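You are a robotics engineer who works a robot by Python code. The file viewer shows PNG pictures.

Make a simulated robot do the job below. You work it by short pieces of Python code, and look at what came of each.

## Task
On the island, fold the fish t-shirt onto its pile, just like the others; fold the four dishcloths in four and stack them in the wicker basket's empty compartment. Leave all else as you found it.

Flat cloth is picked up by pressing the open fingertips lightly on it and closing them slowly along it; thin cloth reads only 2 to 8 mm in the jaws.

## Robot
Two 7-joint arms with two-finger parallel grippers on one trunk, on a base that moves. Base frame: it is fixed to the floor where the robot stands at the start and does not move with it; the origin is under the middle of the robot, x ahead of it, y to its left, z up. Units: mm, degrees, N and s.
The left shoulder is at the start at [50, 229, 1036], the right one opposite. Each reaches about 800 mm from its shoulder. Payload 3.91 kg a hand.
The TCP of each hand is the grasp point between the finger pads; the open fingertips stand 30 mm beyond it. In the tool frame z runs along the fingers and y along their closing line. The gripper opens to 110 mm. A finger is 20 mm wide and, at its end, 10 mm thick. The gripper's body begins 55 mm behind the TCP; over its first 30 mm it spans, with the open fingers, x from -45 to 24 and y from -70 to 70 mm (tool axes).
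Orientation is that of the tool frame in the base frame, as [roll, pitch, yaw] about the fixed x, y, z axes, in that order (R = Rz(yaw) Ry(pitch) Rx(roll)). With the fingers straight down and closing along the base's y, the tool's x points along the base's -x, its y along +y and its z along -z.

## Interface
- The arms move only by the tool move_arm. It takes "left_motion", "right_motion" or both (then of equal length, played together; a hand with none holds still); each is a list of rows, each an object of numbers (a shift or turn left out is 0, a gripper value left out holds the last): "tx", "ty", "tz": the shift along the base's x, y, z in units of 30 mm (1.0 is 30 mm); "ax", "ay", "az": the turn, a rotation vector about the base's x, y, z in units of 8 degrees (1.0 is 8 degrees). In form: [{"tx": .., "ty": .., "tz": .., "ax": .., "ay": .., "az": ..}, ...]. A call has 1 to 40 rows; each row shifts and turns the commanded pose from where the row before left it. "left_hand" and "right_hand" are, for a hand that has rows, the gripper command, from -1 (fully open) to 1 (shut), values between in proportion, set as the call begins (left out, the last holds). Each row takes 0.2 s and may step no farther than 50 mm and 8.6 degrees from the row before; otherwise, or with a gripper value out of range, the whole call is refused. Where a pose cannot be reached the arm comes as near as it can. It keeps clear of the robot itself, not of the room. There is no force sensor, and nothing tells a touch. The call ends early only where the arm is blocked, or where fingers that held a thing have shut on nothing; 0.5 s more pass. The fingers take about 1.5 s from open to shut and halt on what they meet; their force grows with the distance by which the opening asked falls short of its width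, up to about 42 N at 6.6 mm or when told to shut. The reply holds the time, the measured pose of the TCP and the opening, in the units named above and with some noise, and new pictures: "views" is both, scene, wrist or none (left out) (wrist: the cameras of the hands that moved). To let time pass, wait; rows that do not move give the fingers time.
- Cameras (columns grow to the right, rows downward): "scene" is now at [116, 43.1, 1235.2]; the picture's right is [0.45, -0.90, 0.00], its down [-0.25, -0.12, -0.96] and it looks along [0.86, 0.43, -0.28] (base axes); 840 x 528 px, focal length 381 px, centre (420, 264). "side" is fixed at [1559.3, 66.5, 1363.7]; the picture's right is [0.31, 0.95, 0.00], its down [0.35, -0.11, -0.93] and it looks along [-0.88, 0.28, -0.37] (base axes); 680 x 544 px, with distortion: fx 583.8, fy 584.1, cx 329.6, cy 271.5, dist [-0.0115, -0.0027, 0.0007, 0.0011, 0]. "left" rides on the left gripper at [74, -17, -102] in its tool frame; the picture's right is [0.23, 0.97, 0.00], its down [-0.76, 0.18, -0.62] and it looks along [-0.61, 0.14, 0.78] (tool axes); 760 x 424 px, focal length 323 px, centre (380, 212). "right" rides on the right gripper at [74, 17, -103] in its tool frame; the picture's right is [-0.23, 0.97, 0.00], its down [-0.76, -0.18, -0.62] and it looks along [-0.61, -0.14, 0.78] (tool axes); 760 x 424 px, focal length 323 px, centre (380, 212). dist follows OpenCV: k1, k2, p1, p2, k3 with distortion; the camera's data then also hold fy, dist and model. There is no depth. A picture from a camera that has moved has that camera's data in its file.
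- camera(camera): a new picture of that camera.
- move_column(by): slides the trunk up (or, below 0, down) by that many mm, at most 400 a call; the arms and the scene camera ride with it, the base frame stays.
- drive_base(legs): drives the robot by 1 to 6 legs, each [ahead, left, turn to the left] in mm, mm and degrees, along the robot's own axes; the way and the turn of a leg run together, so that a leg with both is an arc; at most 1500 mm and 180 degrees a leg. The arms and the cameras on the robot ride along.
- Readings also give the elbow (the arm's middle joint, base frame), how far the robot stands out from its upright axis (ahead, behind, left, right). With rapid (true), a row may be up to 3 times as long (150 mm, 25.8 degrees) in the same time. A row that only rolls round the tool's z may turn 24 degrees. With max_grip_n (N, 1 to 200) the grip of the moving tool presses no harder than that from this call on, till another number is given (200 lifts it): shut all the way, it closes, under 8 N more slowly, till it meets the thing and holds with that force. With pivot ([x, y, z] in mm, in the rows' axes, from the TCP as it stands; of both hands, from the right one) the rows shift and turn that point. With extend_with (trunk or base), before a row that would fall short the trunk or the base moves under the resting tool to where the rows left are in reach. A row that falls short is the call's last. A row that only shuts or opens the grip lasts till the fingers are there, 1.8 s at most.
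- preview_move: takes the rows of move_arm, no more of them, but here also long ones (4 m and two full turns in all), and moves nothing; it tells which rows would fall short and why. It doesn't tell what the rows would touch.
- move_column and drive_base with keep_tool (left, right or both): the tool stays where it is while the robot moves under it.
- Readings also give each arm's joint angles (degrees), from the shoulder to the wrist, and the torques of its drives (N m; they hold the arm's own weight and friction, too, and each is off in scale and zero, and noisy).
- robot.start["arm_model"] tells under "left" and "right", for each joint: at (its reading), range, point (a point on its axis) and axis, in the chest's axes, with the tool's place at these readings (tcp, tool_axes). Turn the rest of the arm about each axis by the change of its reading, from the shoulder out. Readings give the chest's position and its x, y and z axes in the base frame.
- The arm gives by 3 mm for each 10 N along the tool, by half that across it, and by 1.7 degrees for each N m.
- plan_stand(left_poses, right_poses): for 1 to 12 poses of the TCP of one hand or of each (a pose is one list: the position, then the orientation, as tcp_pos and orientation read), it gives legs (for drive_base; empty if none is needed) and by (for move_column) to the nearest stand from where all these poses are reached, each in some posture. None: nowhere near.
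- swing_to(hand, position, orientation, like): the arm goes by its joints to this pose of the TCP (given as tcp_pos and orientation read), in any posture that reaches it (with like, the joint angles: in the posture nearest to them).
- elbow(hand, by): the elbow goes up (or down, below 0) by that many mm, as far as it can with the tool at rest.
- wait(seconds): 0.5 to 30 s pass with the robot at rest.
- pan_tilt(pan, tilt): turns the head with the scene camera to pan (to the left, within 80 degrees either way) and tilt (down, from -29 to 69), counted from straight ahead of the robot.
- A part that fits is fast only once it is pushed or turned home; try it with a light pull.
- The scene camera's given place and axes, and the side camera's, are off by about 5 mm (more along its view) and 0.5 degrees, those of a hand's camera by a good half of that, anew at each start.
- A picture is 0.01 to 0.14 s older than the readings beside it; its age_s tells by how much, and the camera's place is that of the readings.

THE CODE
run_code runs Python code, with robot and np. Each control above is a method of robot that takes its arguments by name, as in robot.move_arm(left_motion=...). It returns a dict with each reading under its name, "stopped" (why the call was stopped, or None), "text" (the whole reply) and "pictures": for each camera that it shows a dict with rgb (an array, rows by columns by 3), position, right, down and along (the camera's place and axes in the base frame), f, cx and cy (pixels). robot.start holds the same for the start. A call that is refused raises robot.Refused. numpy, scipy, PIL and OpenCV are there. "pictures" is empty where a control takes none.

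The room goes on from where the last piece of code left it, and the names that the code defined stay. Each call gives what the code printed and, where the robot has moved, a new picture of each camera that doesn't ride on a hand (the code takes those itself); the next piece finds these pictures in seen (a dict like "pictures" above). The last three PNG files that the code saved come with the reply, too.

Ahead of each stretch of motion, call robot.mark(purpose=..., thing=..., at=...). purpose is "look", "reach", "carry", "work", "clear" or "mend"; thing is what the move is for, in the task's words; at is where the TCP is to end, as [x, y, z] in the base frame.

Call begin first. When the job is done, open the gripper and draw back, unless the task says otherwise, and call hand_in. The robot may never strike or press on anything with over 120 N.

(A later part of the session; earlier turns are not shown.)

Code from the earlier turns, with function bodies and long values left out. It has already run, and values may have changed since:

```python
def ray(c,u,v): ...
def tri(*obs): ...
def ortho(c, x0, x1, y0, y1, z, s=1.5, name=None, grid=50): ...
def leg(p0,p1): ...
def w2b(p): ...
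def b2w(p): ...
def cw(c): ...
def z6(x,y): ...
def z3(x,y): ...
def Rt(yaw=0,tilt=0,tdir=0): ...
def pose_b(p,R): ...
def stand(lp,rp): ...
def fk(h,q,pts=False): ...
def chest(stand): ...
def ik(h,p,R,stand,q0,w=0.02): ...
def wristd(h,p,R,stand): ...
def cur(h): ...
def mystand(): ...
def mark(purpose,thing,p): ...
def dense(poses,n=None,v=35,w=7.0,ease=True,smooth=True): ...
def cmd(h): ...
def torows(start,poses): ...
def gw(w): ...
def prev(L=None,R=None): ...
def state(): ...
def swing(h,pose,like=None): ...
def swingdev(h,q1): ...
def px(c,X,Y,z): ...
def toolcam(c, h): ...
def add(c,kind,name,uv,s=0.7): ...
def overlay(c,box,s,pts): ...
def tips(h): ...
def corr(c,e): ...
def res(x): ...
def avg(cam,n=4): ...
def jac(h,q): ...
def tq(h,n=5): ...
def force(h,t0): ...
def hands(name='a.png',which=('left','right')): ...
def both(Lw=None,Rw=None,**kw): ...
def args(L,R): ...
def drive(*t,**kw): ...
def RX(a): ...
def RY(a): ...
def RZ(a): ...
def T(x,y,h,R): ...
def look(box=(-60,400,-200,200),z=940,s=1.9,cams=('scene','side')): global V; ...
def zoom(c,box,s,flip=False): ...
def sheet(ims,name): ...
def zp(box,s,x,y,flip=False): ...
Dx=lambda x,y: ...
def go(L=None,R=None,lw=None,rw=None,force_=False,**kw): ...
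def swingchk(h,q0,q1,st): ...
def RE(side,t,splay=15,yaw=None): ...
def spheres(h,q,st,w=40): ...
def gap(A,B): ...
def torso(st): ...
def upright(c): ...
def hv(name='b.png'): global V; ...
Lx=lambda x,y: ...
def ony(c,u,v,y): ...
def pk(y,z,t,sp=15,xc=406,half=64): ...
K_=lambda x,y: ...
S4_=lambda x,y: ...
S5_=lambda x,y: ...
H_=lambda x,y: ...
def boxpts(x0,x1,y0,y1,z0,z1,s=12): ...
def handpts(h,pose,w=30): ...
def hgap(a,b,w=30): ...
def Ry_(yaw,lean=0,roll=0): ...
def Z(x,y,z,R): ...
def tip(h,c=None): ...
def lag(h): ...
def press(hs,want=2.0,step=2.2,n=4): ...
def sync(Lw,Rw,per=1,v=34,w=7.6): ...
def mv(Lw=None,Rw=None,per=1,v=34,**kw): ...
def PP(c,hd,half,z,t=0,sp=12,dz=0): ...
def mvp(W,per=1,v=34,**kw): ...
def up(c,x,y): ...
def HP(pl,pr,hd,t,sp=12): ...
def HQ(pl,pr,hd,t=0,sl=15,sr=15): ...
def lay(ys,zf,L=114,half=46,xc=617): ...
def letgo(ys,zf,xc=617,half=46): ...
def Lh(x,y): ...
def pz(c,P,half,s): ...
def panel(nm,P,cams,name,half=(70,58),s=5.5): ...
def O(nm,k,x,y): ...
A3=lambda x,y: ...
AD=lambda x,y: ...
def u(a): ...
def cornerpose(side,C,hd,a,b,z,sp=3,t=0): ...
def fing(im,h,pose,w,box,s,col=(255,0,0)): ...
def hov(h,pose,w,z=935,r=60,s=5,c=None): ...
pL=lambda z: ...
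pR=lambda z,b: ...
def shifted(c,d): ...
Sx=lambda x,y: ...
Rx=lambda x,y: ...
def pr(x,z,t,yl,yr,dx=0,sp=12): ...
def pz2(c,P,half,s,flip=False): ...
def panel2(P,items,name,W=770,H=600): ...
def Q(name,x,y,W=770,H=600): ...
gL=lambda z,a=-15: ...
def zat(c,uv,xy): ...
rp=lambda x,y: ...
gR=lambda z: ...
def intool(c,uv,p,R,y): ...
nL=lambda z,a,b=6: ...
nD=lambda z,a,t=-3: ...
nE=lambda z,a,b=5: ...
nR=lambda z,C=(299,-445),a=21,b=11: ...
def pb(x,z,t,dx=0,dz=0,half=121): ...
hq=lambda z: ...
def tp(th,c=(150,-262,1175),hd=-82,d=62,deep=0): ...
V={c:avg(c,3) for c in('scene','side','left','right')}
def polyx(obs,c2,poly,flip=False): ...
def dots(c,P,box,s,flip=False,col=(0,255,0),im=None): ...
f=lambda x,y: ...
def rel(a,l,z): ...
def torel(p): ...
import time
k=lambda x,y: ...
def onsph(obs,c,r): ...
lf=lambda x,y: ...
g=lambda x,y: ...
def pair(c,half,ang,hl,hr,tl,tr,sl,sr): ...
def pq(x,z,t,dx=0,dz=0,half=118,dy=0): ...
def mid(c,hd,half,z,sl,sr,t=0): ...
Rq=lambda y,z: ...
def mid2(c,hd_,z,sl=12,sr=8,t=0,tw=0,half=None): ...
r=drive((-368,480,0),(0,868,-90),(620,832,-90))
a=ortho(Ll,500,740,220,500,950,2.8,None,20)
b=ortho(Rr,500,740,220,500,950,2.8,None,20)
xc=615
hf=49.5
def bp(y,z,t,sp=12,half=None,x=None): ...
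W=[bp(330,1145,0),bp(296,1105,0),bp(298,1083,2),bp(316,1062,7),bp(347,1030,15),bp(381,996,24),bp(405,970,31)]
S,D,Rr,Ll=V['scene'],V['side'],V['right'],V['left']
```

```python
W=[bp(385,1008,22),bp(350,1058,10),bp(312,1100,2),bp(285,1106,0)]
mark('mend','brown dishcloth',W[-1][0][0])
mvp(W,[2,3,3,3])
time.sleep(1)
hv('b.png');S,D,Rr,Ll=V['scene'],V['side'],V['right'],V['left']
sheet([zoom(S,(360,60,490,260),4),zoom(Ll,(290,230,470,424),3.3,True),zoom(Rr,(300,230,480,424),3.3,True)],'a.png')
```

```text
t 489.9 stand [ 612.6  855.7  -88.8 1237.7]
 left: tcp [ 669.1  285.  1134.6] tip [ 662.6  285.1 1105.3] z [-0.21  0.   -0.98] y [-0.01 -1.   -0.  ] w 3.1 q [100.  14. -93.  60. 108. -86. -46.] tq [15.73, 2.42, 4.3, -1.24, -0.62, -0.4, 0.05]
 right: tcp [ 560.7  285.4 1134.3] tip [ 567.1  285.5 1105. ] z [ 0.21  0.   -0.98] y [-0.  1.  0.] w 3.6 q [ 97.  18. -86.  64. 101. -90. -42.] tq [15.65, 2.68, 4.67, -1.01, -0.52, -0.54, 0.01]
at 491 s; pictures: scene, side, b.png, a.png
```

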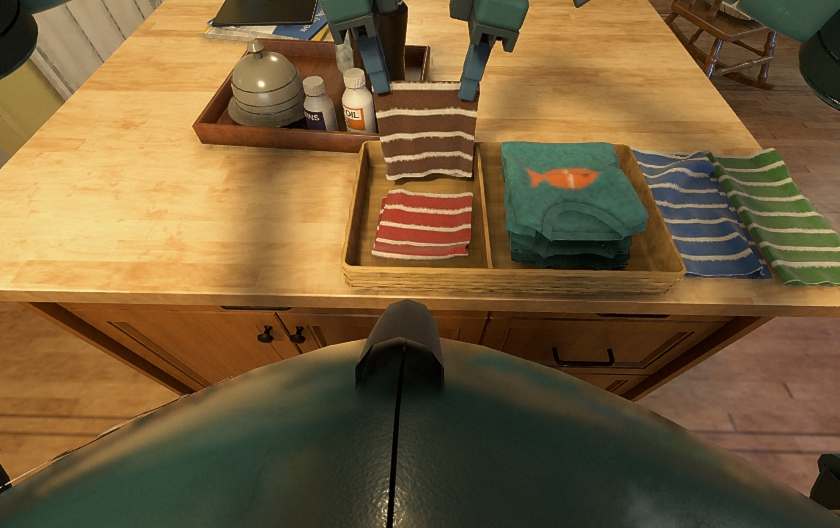

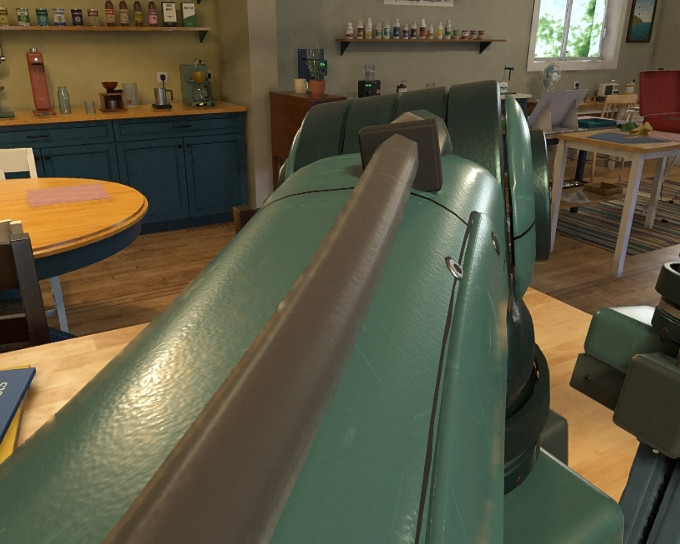

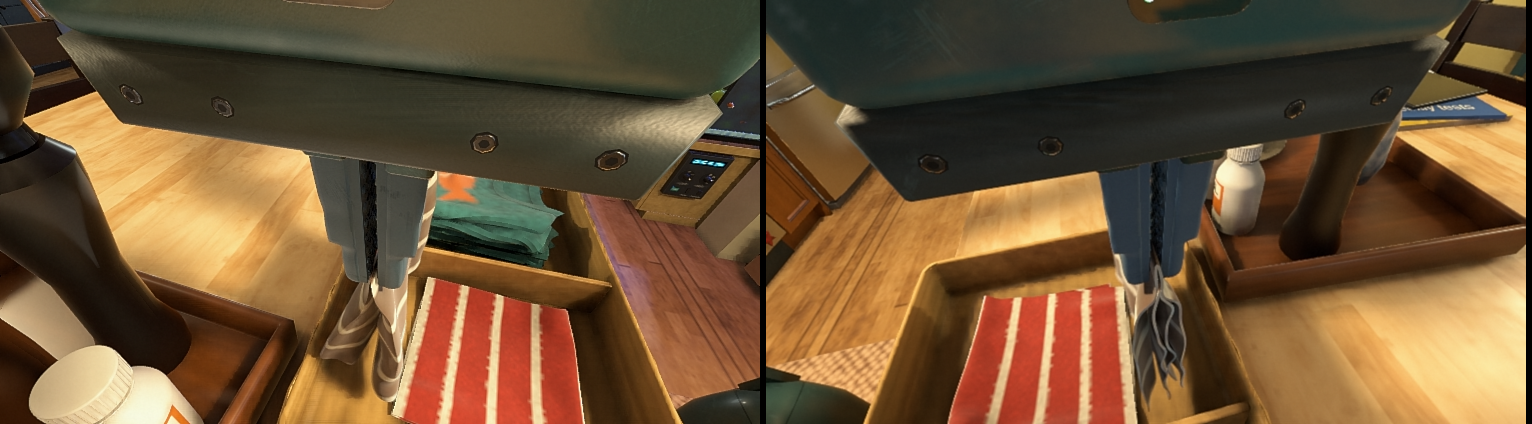

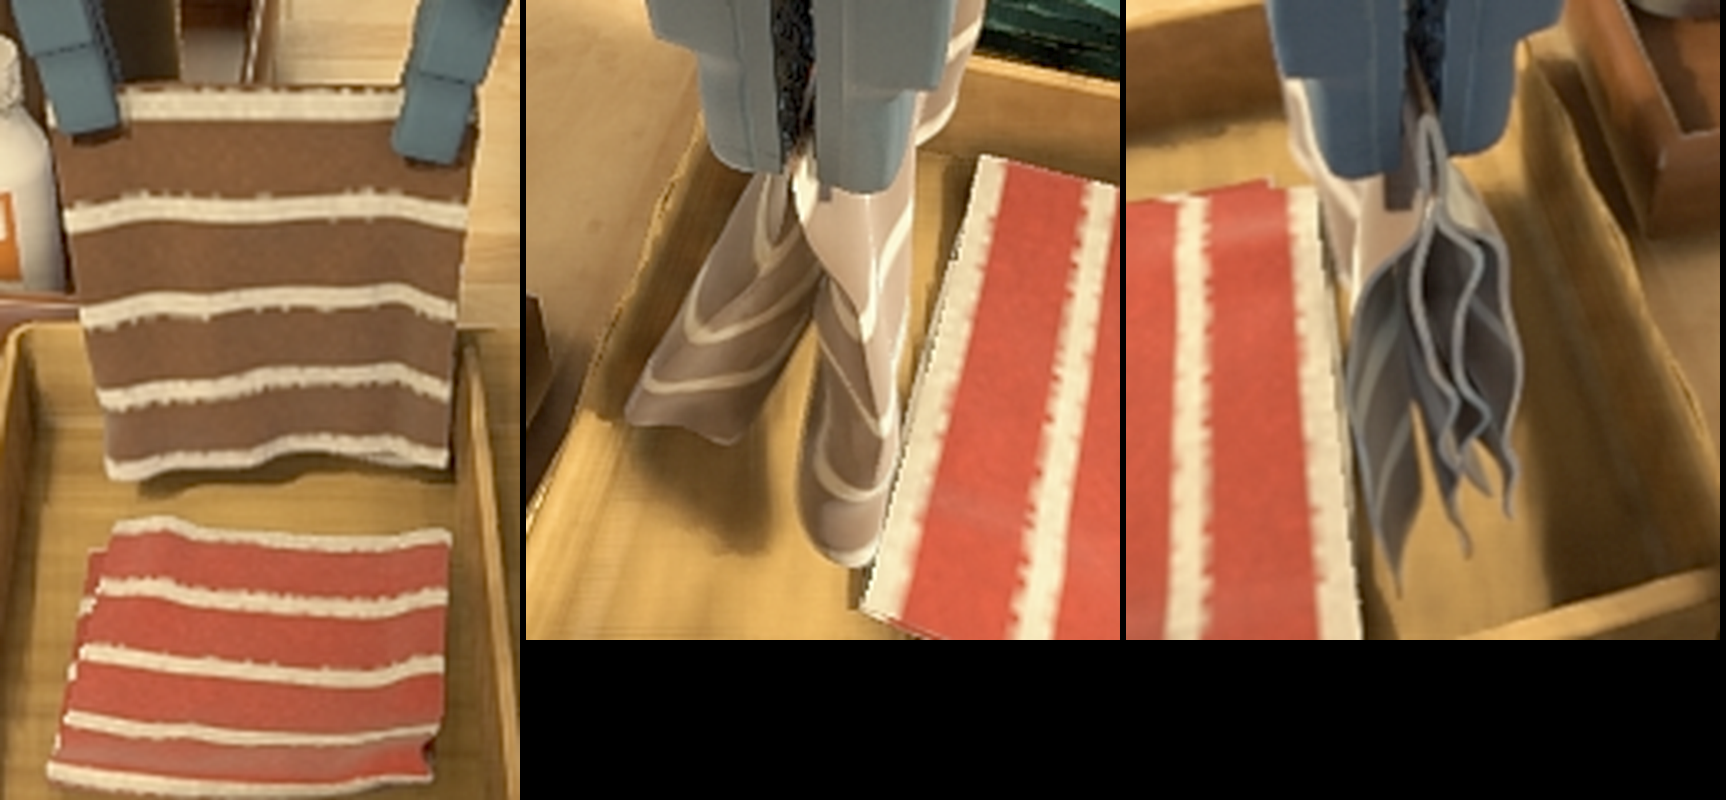

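```python
print('near left',tri((S,389,179),up(Ll,391,401)))
print('near right',tri((S,471.3,176),up(Rr,382.4,410)))
print('red far-left',tri((S,388.5,190),up(Ll,391,413)),'red far-right',tri((S,472.5,193),up(Ll,428,277)))
print('red far-left R',tri((S,388.5,190),up(Rr,358,286)))
for n,q in(('far left',(320,357)),('far left2',(352,364))): print(n,intool(Ll,(759-q[0],423-q[1]),*cur('left'),0), [ (lambda o,d:(o+d*(x-o[0])/d[0]).round())(*ray(*up(Ll,*q))) for x in(670,660)])
for q in((404,398),(410,380),(416,387)): print([ (lambda o,d:(o+d*(x-o[0])/d[0]).round())(*ray(*up(Rr,*q))) for x in(550,)])
```

```text
near left (array([669.1, 301.6, 967.2]), [1.2, 1.2])
near right (array([545.3, 297.5, 974.3]), [4.4, 4.4])
red far-left (array([670.3, 303.6, 946.3]), [2.1, 2.1]) red far-right (array([538.1, 316.7, 954.3]), [0.7, 0.7])
red far-left R (array([676.5, 295.3, 941.6]), [4.8, 4.8])
far left [ 58.6   0.  -32.4] [array([ 670.,  251., 1012.]), array([660., 246., 990.])]
far left2 [47.4  0.  20.2] [array([ 670.,  273., 1013.]), array([660., 270., 991.])]
[array([550., 280., 984.])]
[array([ 550.,  276., 1009.])]
[array([550., 272., 996.])]
at 491 s; pictures: none, as the robot has not moved
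```

```python
W=[bp(290,1094,12),bp(296,1080,18),bp(316,1074,19),bp(336,1058,20)]
mark('carry','brown dishcloth',W[-1][0][0])
mvp(W,[2,2,2,2])
hv('b.png');S,D,Rr,Ll=V['scene'],V['side'],V['right'],V['left']
sheet([zoom(Ll,(240,230,470,424),3.6,True),zoom(Rr,(300,230,530,424),3.6,True)],'a.png')
```

```text
t 493.3 stand [ 613.   855.9  -88.8 1238.9]
 left: tcp [ 670.1  346.  1085.3] tip [ 663.5  336.1 1057.7] z [-0.22 -0.33 -0.92] y [ 0.   -0.94  0.34] w 3.1 q [ 102.   29. -102.  100.   85.  -64.  -20.] tq [12.63, 1.28, 5.58, -2.06, -0.47, -0.53, 0.01]
 right: tcp [ 560.9  346.2 1085.4] tip [ 567.3  336.3 1057.8] z [ 0.21 -0.33 -0.92] y [-0.    0.94 -0.34] w 3.6 q [ 94.  32. -92. 102.  79. -72. -19.] tq [13.06, 2.3, 5.83, -1.46, -0.48, -0.44, -0.11]
at 494 s; pictures: scene, side, b.png, a.png
```

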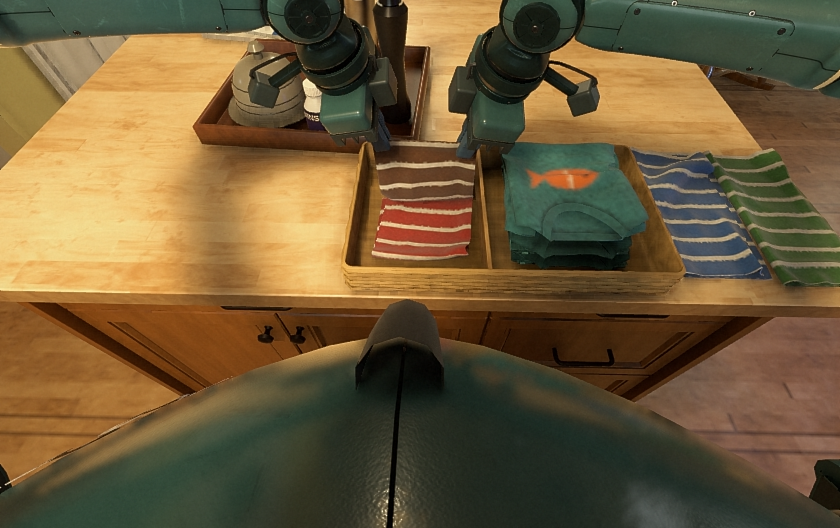

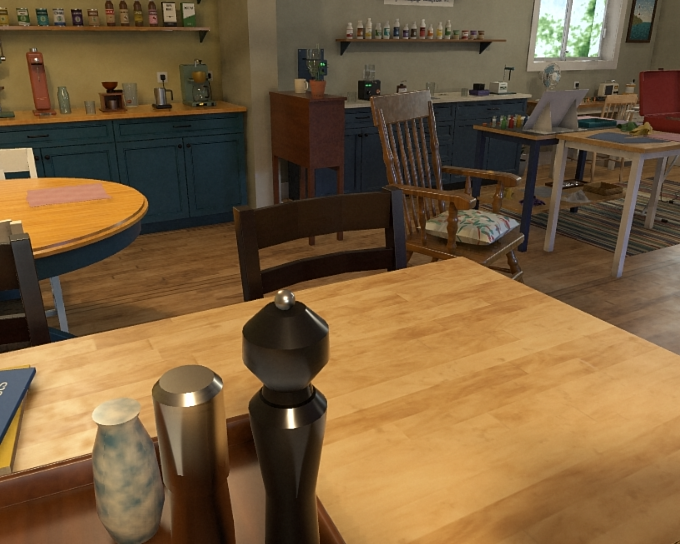

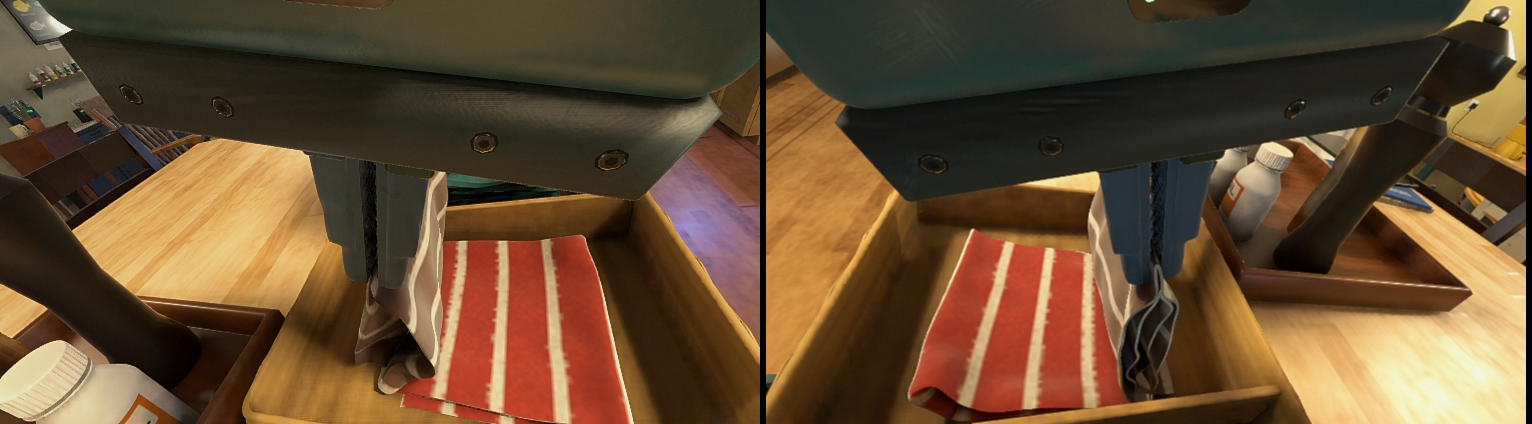

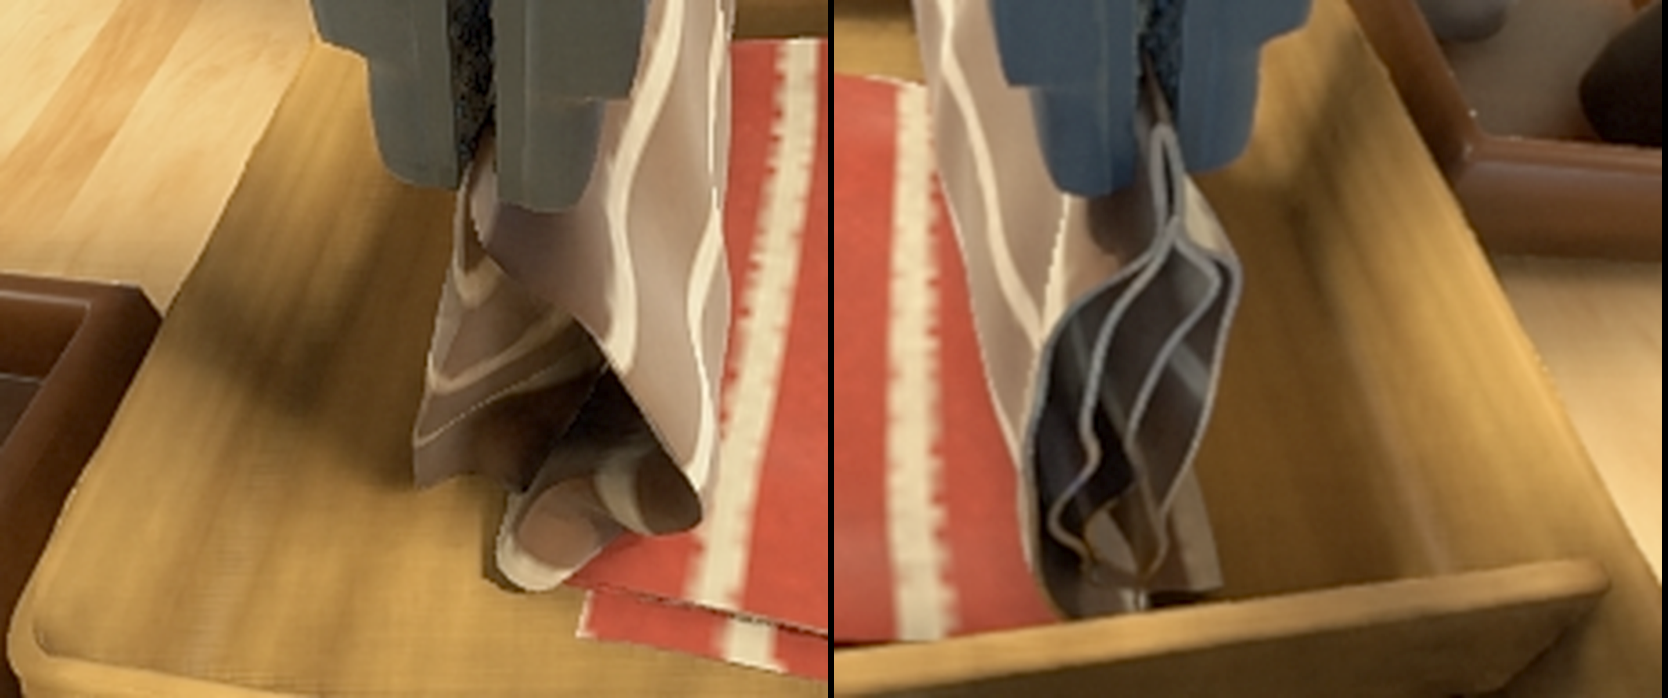

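```python
Lz=avg('left',8);Sz=avg('scene',8)
a=zoom(Lz,(345,310,455,415),9,True);a=(255*(a/255.)**.7).astype('u1')
sheet([a,zoom(Sz,(365,135,425,215),9)],'a.png')
```

```text
at 494 s; pictures: a.png
```

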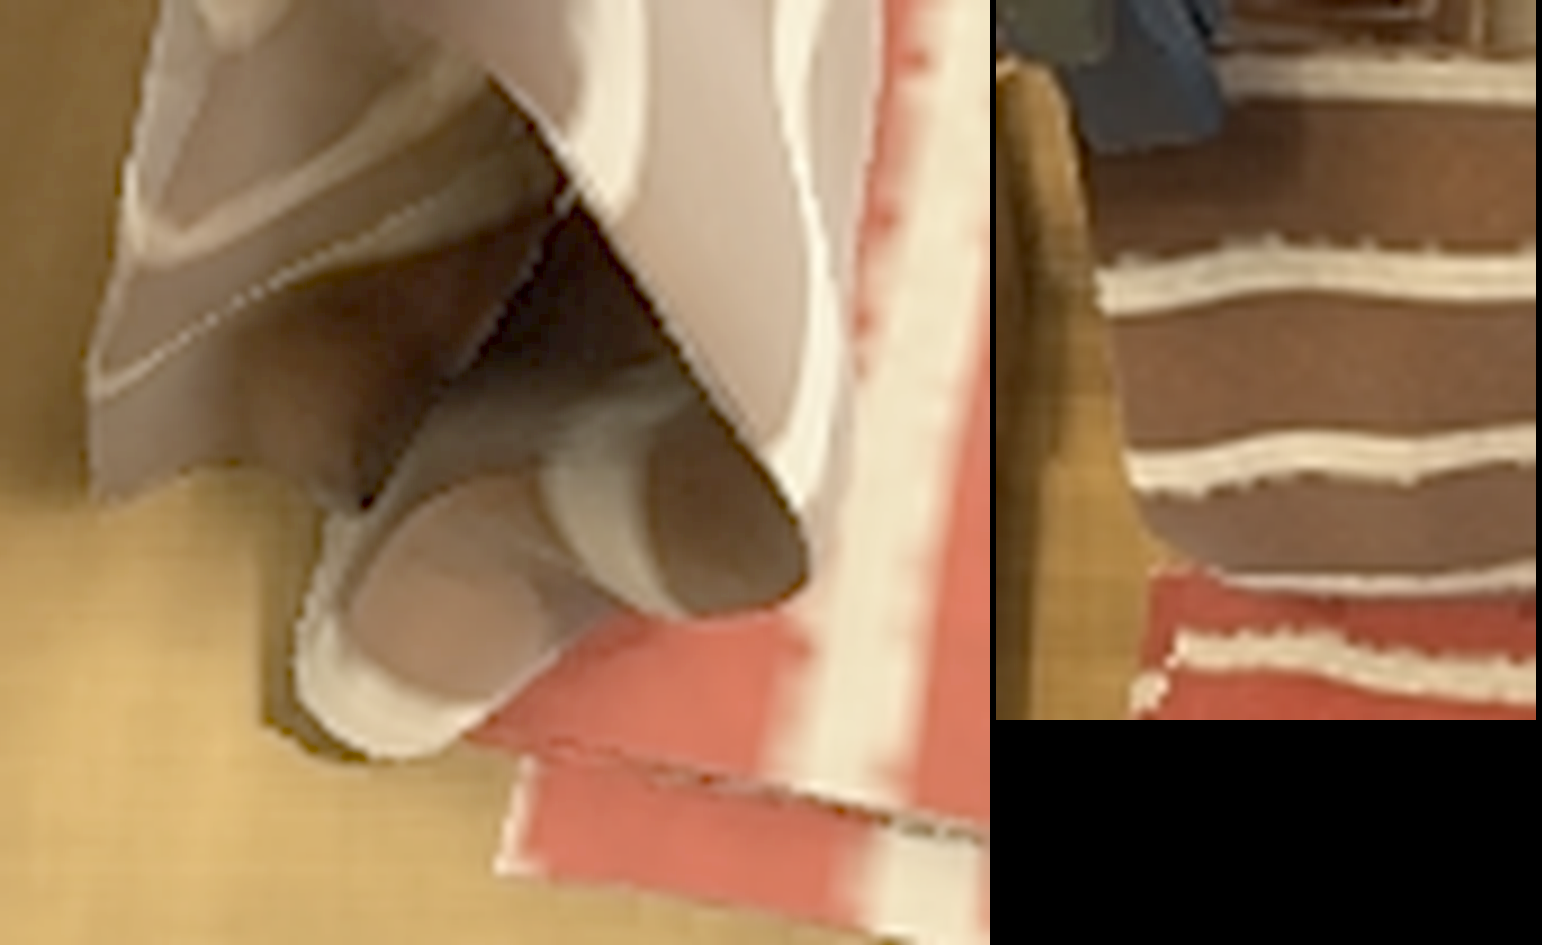

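```python
W=[bp(360,1059,20)]
mark('carry','brown dishcloth',W[-1][0][0])
mvp(W,[3])
hv('b.png');S,D,Rr,Ll=V['scene'],V['side'],V['right'],V['left']
sheet([zoom(Ll,(280,270,470,424),4.6,True),zoom(Rr,(320,270,480,424),4.6,True)],'a.png')
```

```text
t 494.6 stand [ 613.1  855.9  -88.8 1238.9]
 left: tcp [ 670.4  369.7 1086.4] tip [ 663.9  359.9 1058.8] z [-0.21 -0.33 -0.92] y [ 0.   -0.94  0.34] w 3.1 q [ 103.   30. -102.  106.   84.  -65.  -15.] tq [12.66, 1.52, 5.89, -1.54, -0.42, -0.5, -0.04]
 right: tcp [ 561.   369.8 1086.2] tip [ 567.3  359.9 1058.6] z [ 0.21 -0.33 -0.92] y [-0.    0.94 -0.34] w 3.6 q [ 94.  34. -91. 108.  78. -73. -15.] tq [13.35, 2.18, 5.94, -0.95, -0.38, -0.56, -0.04]
at 495 s; pictures: scene, side, b.png, a.png
```

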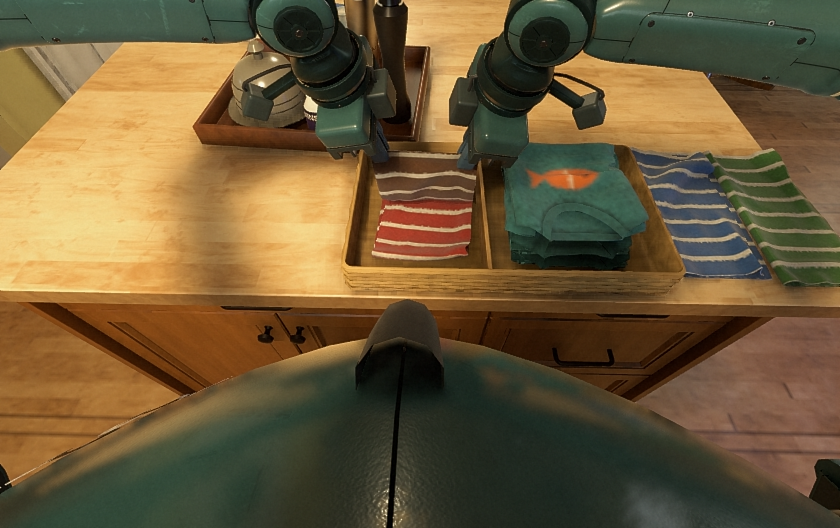

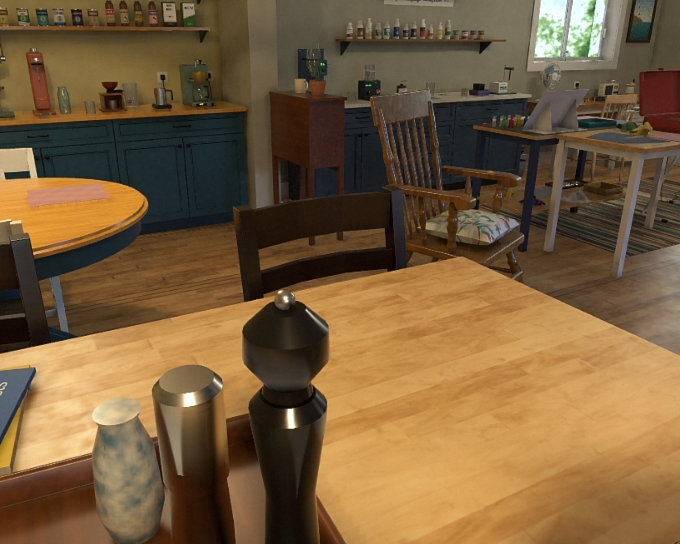

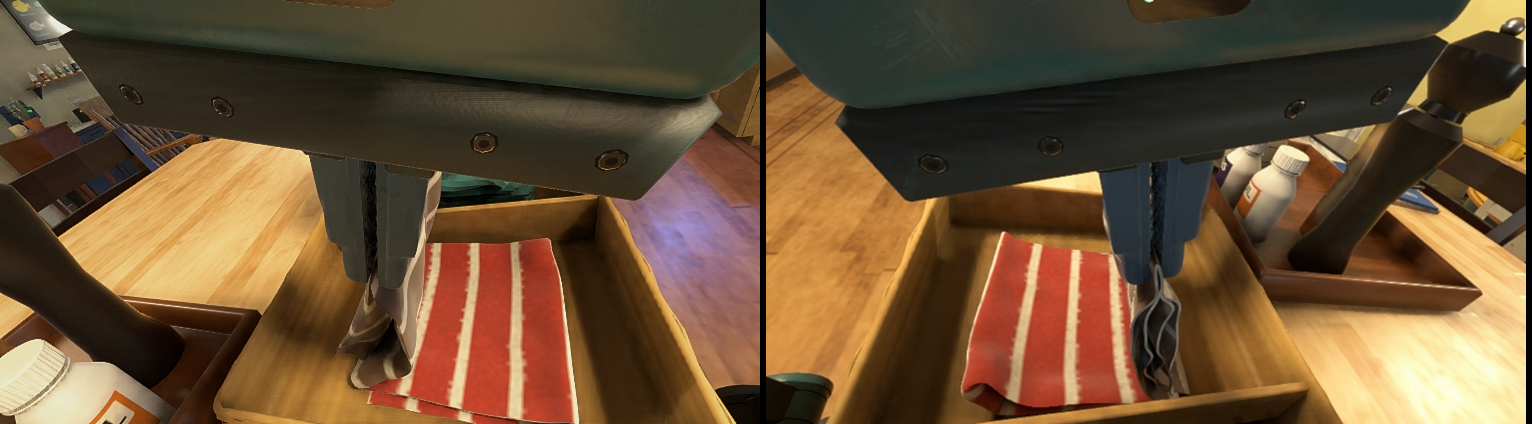

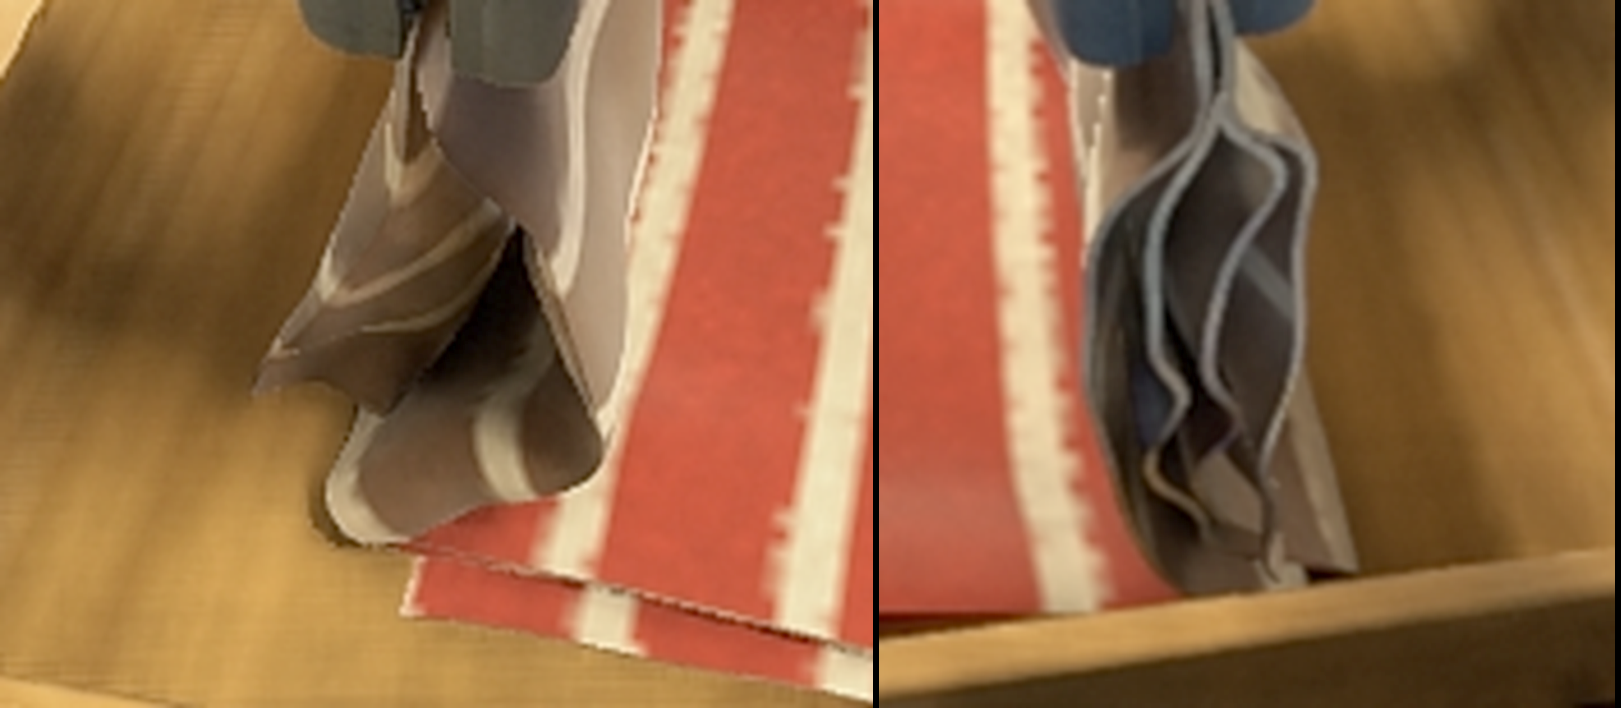

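```python
W=[bp(383,1030,23),bp(403,998,27),bp(417,972,31)]
mark('carry','brown dishcloth',W[-1][0][0])
mvp(W,[3,3,3])
hv('b.png');S,D,Rr,Ll=V['scene'],V['side'],V['right'],V['left']
sheet([zoom(Ll,(220,200,490,345),5.6,True)],'a.png');ortho(S,500,740,240,500,957,3.4,'c.png',20);
```

```text
t 496.9 stand [ 613.   855.8  -88.8 1238. ]
 left: tcp [670.2 431.3 997.2] tip [664.  416.1 972.1] z [-0.21 -0.51 -0.84] y [ 0.   -0.86  0.52] w 3.1 q [  94.   32. -111.  124.   48.  -64.   12.] tq [10.73, 0.88, 4.98, -0.06, -0.4, -0.65, -0.01]
 right: tcp [560.4 431.5 997. ] tip [566.7 416.6 971.8] z [ 0.21 -0.5  -0.84] y [-0.    0.86 -0.51] w 3.6 q [  85.   36. -102.  125.   46.  -71.    7.] tq [10.86, 1.13, 4.91, 0.61, -0.46, -0.56, -0.05]
at 497 s; pictures: scene, side, b.png, a.png, c.png
```

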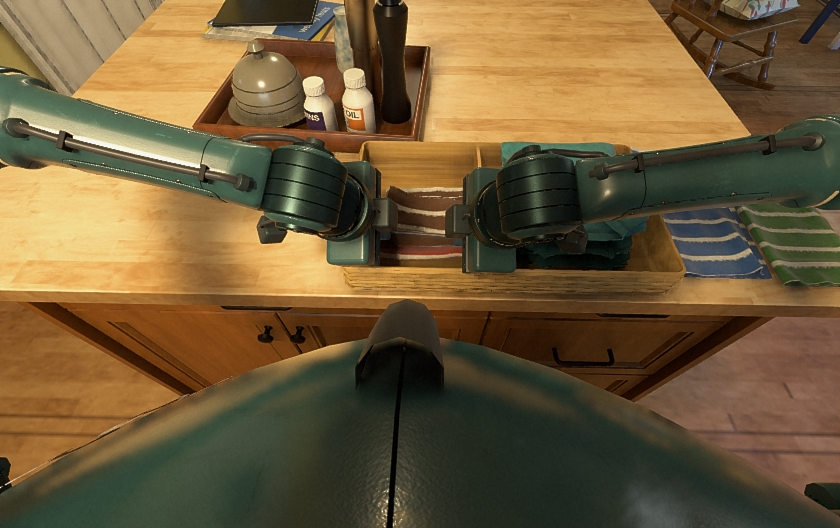

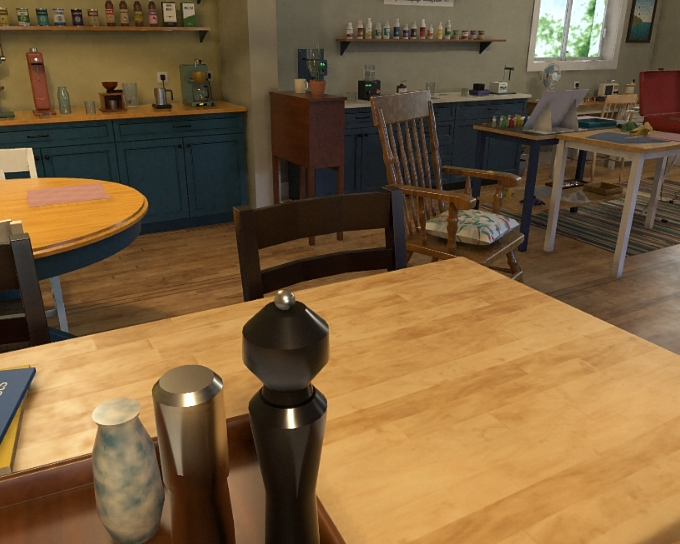

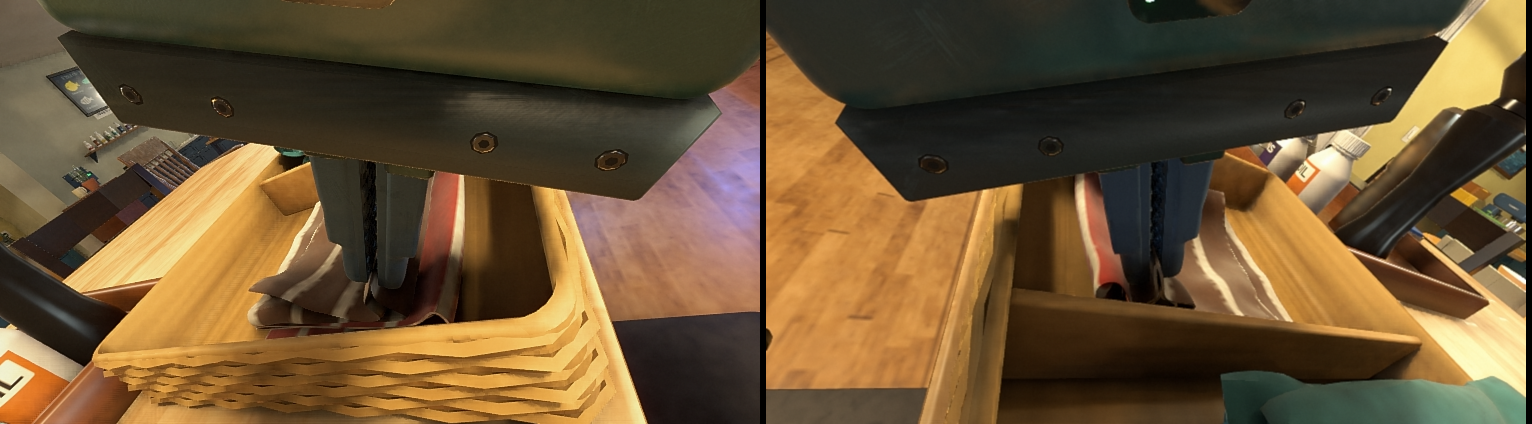

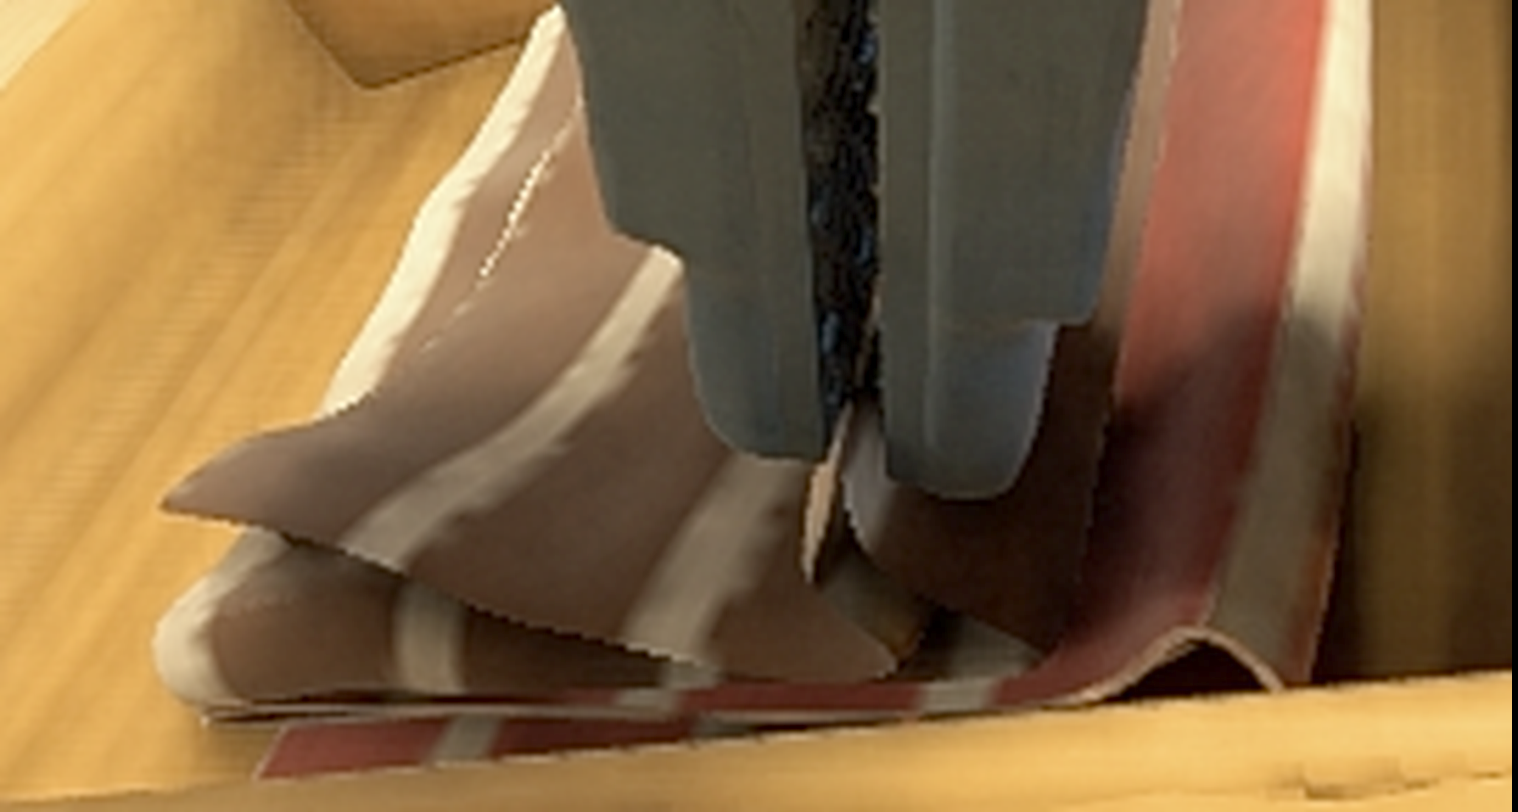

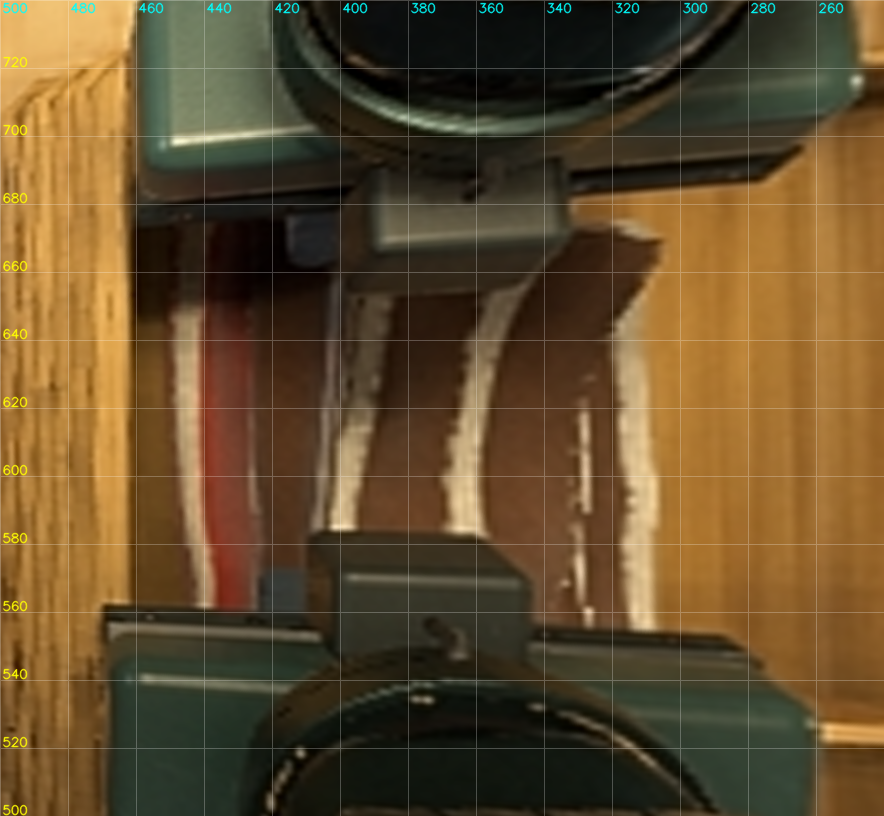

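```python
W=[bp(392,1010,27),bp(358,1052,25),bp(339,1069,25)]
mark('mend','brown dishcloth',W[-1][0][0])
mvp(W,[2,3,2])
hv('b.png');S,D,Rr,Ll=V['scene'],V['side'],V['right'],V['left']
sheet([zoom(Ll,(280,270,470,424),4.6,True),zoom(Rr,(320,270,480,424),4.6,True)],'a.png')
```

```text
t 498.9 stand [ 612.8  855.8  -88.8 1237. ]
 left: tcp [ 670.   351.5 1095.4] tip [ 663.5  339.3 1068.8] z [-0.22 -0.41 -0.89] y [-0.   -0.91  0.42] w 3.1 q [ 104.   30. -103.  104.   80.  -63.  -15.] tq [12.43, 1.28, 5.59, -1.67, -0.68, -0.44, 0.05]
 right: tcp [ 560.8  351.6 1095.1] tip [ 567.   339.2 1068.5] z [ 0.21 -0.41 -0.89] y [-0.    0.91 -0.42] w 3.6 q [ 96.  33. -93. 107.  74. -71. -15.] tq [13.26, 2.24, 5.81, -1.22, -0.63, -0.51, -0.05]
at 499 s; pictures: scene, side, b.png, a.png
```

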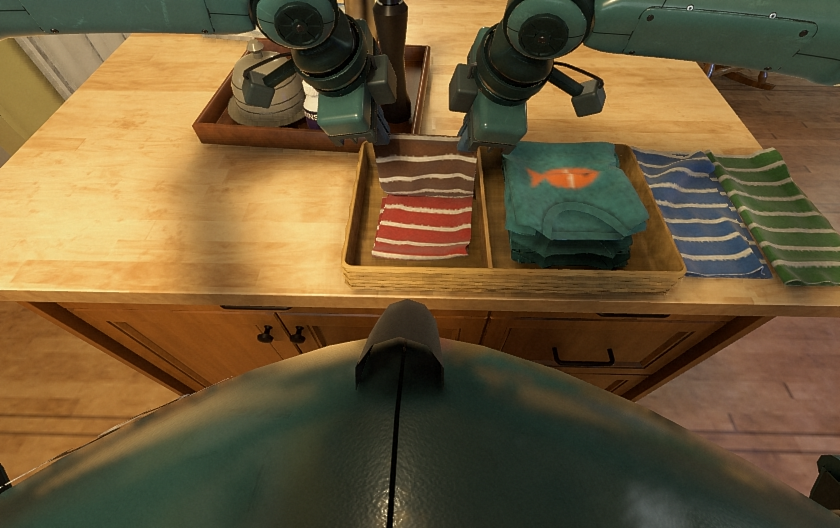

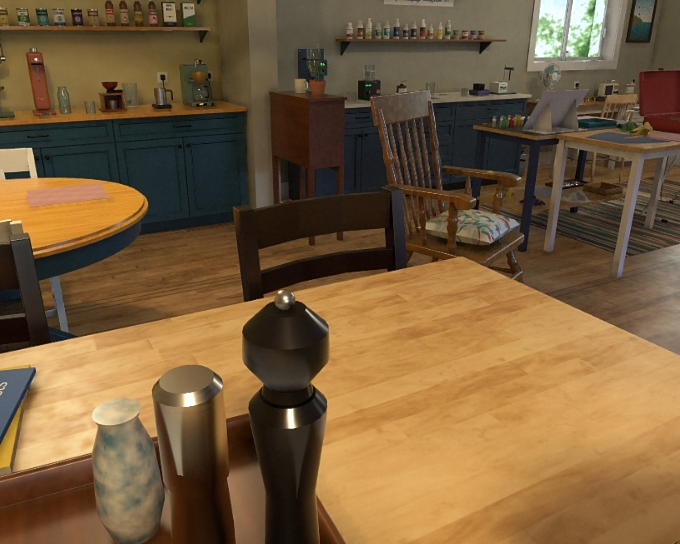

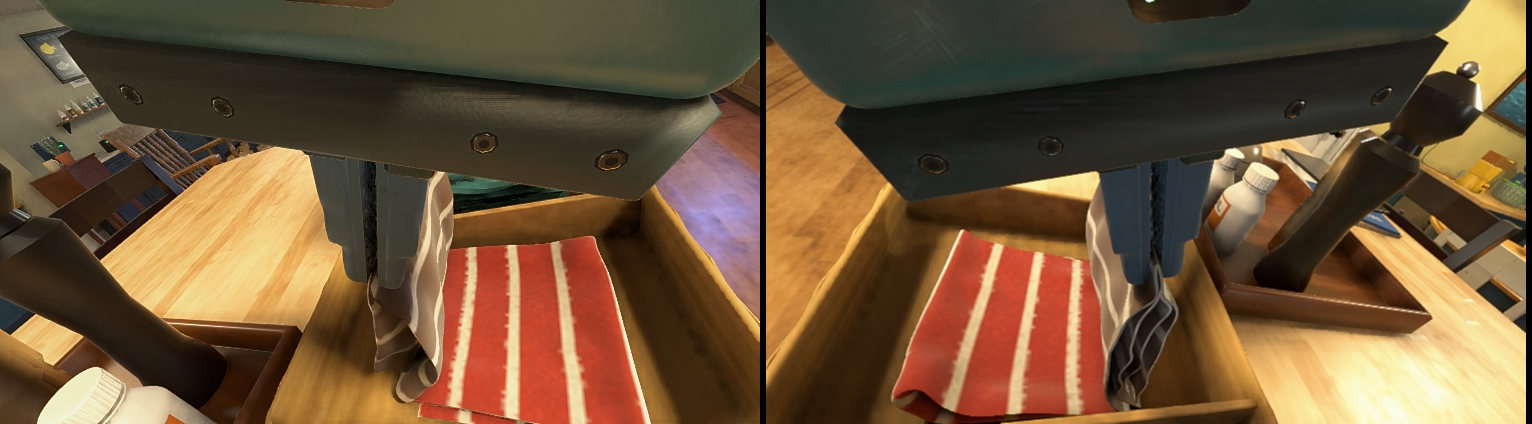

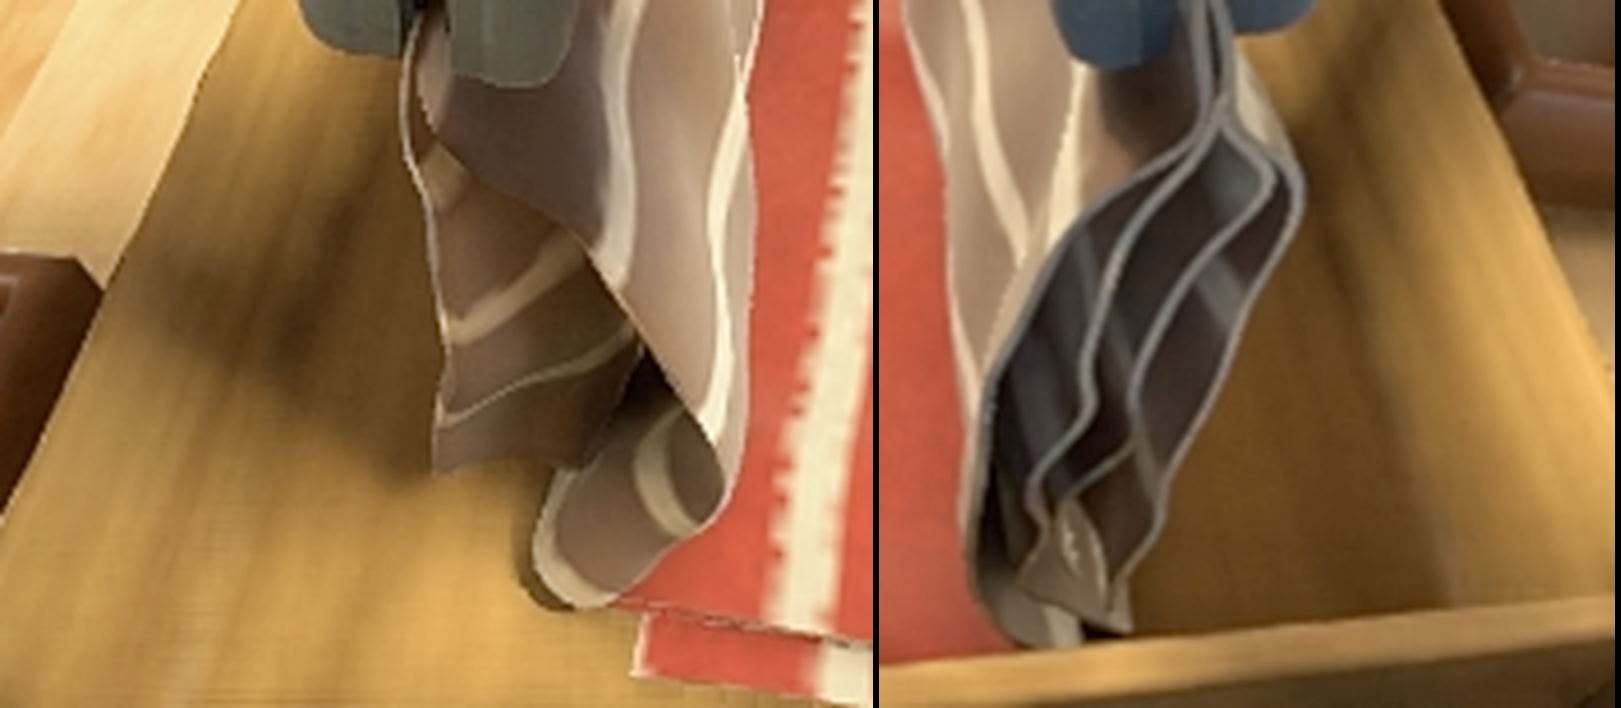

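```python
W=[bp(343,1056,25),bp(360,1034,25),bp(388,1002,28),bp(414,973,31)]
mark('carry','brown dishcloth',W[-1][0][0])
mvp(W,[2,2,3,3])
hv('b.png');S,D,Rr,Ll=V['scene'],V['side'],V['right'],V['left']
sheet([zoom(Ll,(220,200,490,345),5.6,True)],'a.png');ortho(S,500,740,240,500,957,3.4,'c.png',20);
```

```text
t 501.5 stand [ 612.9  855.7  -88.8 1237.3]
 left: tcp [670.1 429.  996.9] tip [663.8 413.8 971.8] z [-0.21 -0.5  -0.84] y [-0.   -0.86  0.52] w 3.1 q [  95.   31. -112.  123.   48.  -62.   12.] tq [11.38, 0.81, 5.09, 0.22, -0.48, -0.58, 0.01]
 right: tcp [560.4 429.1 998. ] tip [566.6 414.1 972.8] z [ 0.21 -0.5  -0.84] y [-0.    0.86 -0.51] w 3.6 q [  86.   36. -102.  125.   46.  -70.    7.] tq [11.01, 0.96, 5.1, 0.46, -0.41, -0.56, -0.1]
at 501 s; pictures: scene, side, b.png, a.png, c.png
```

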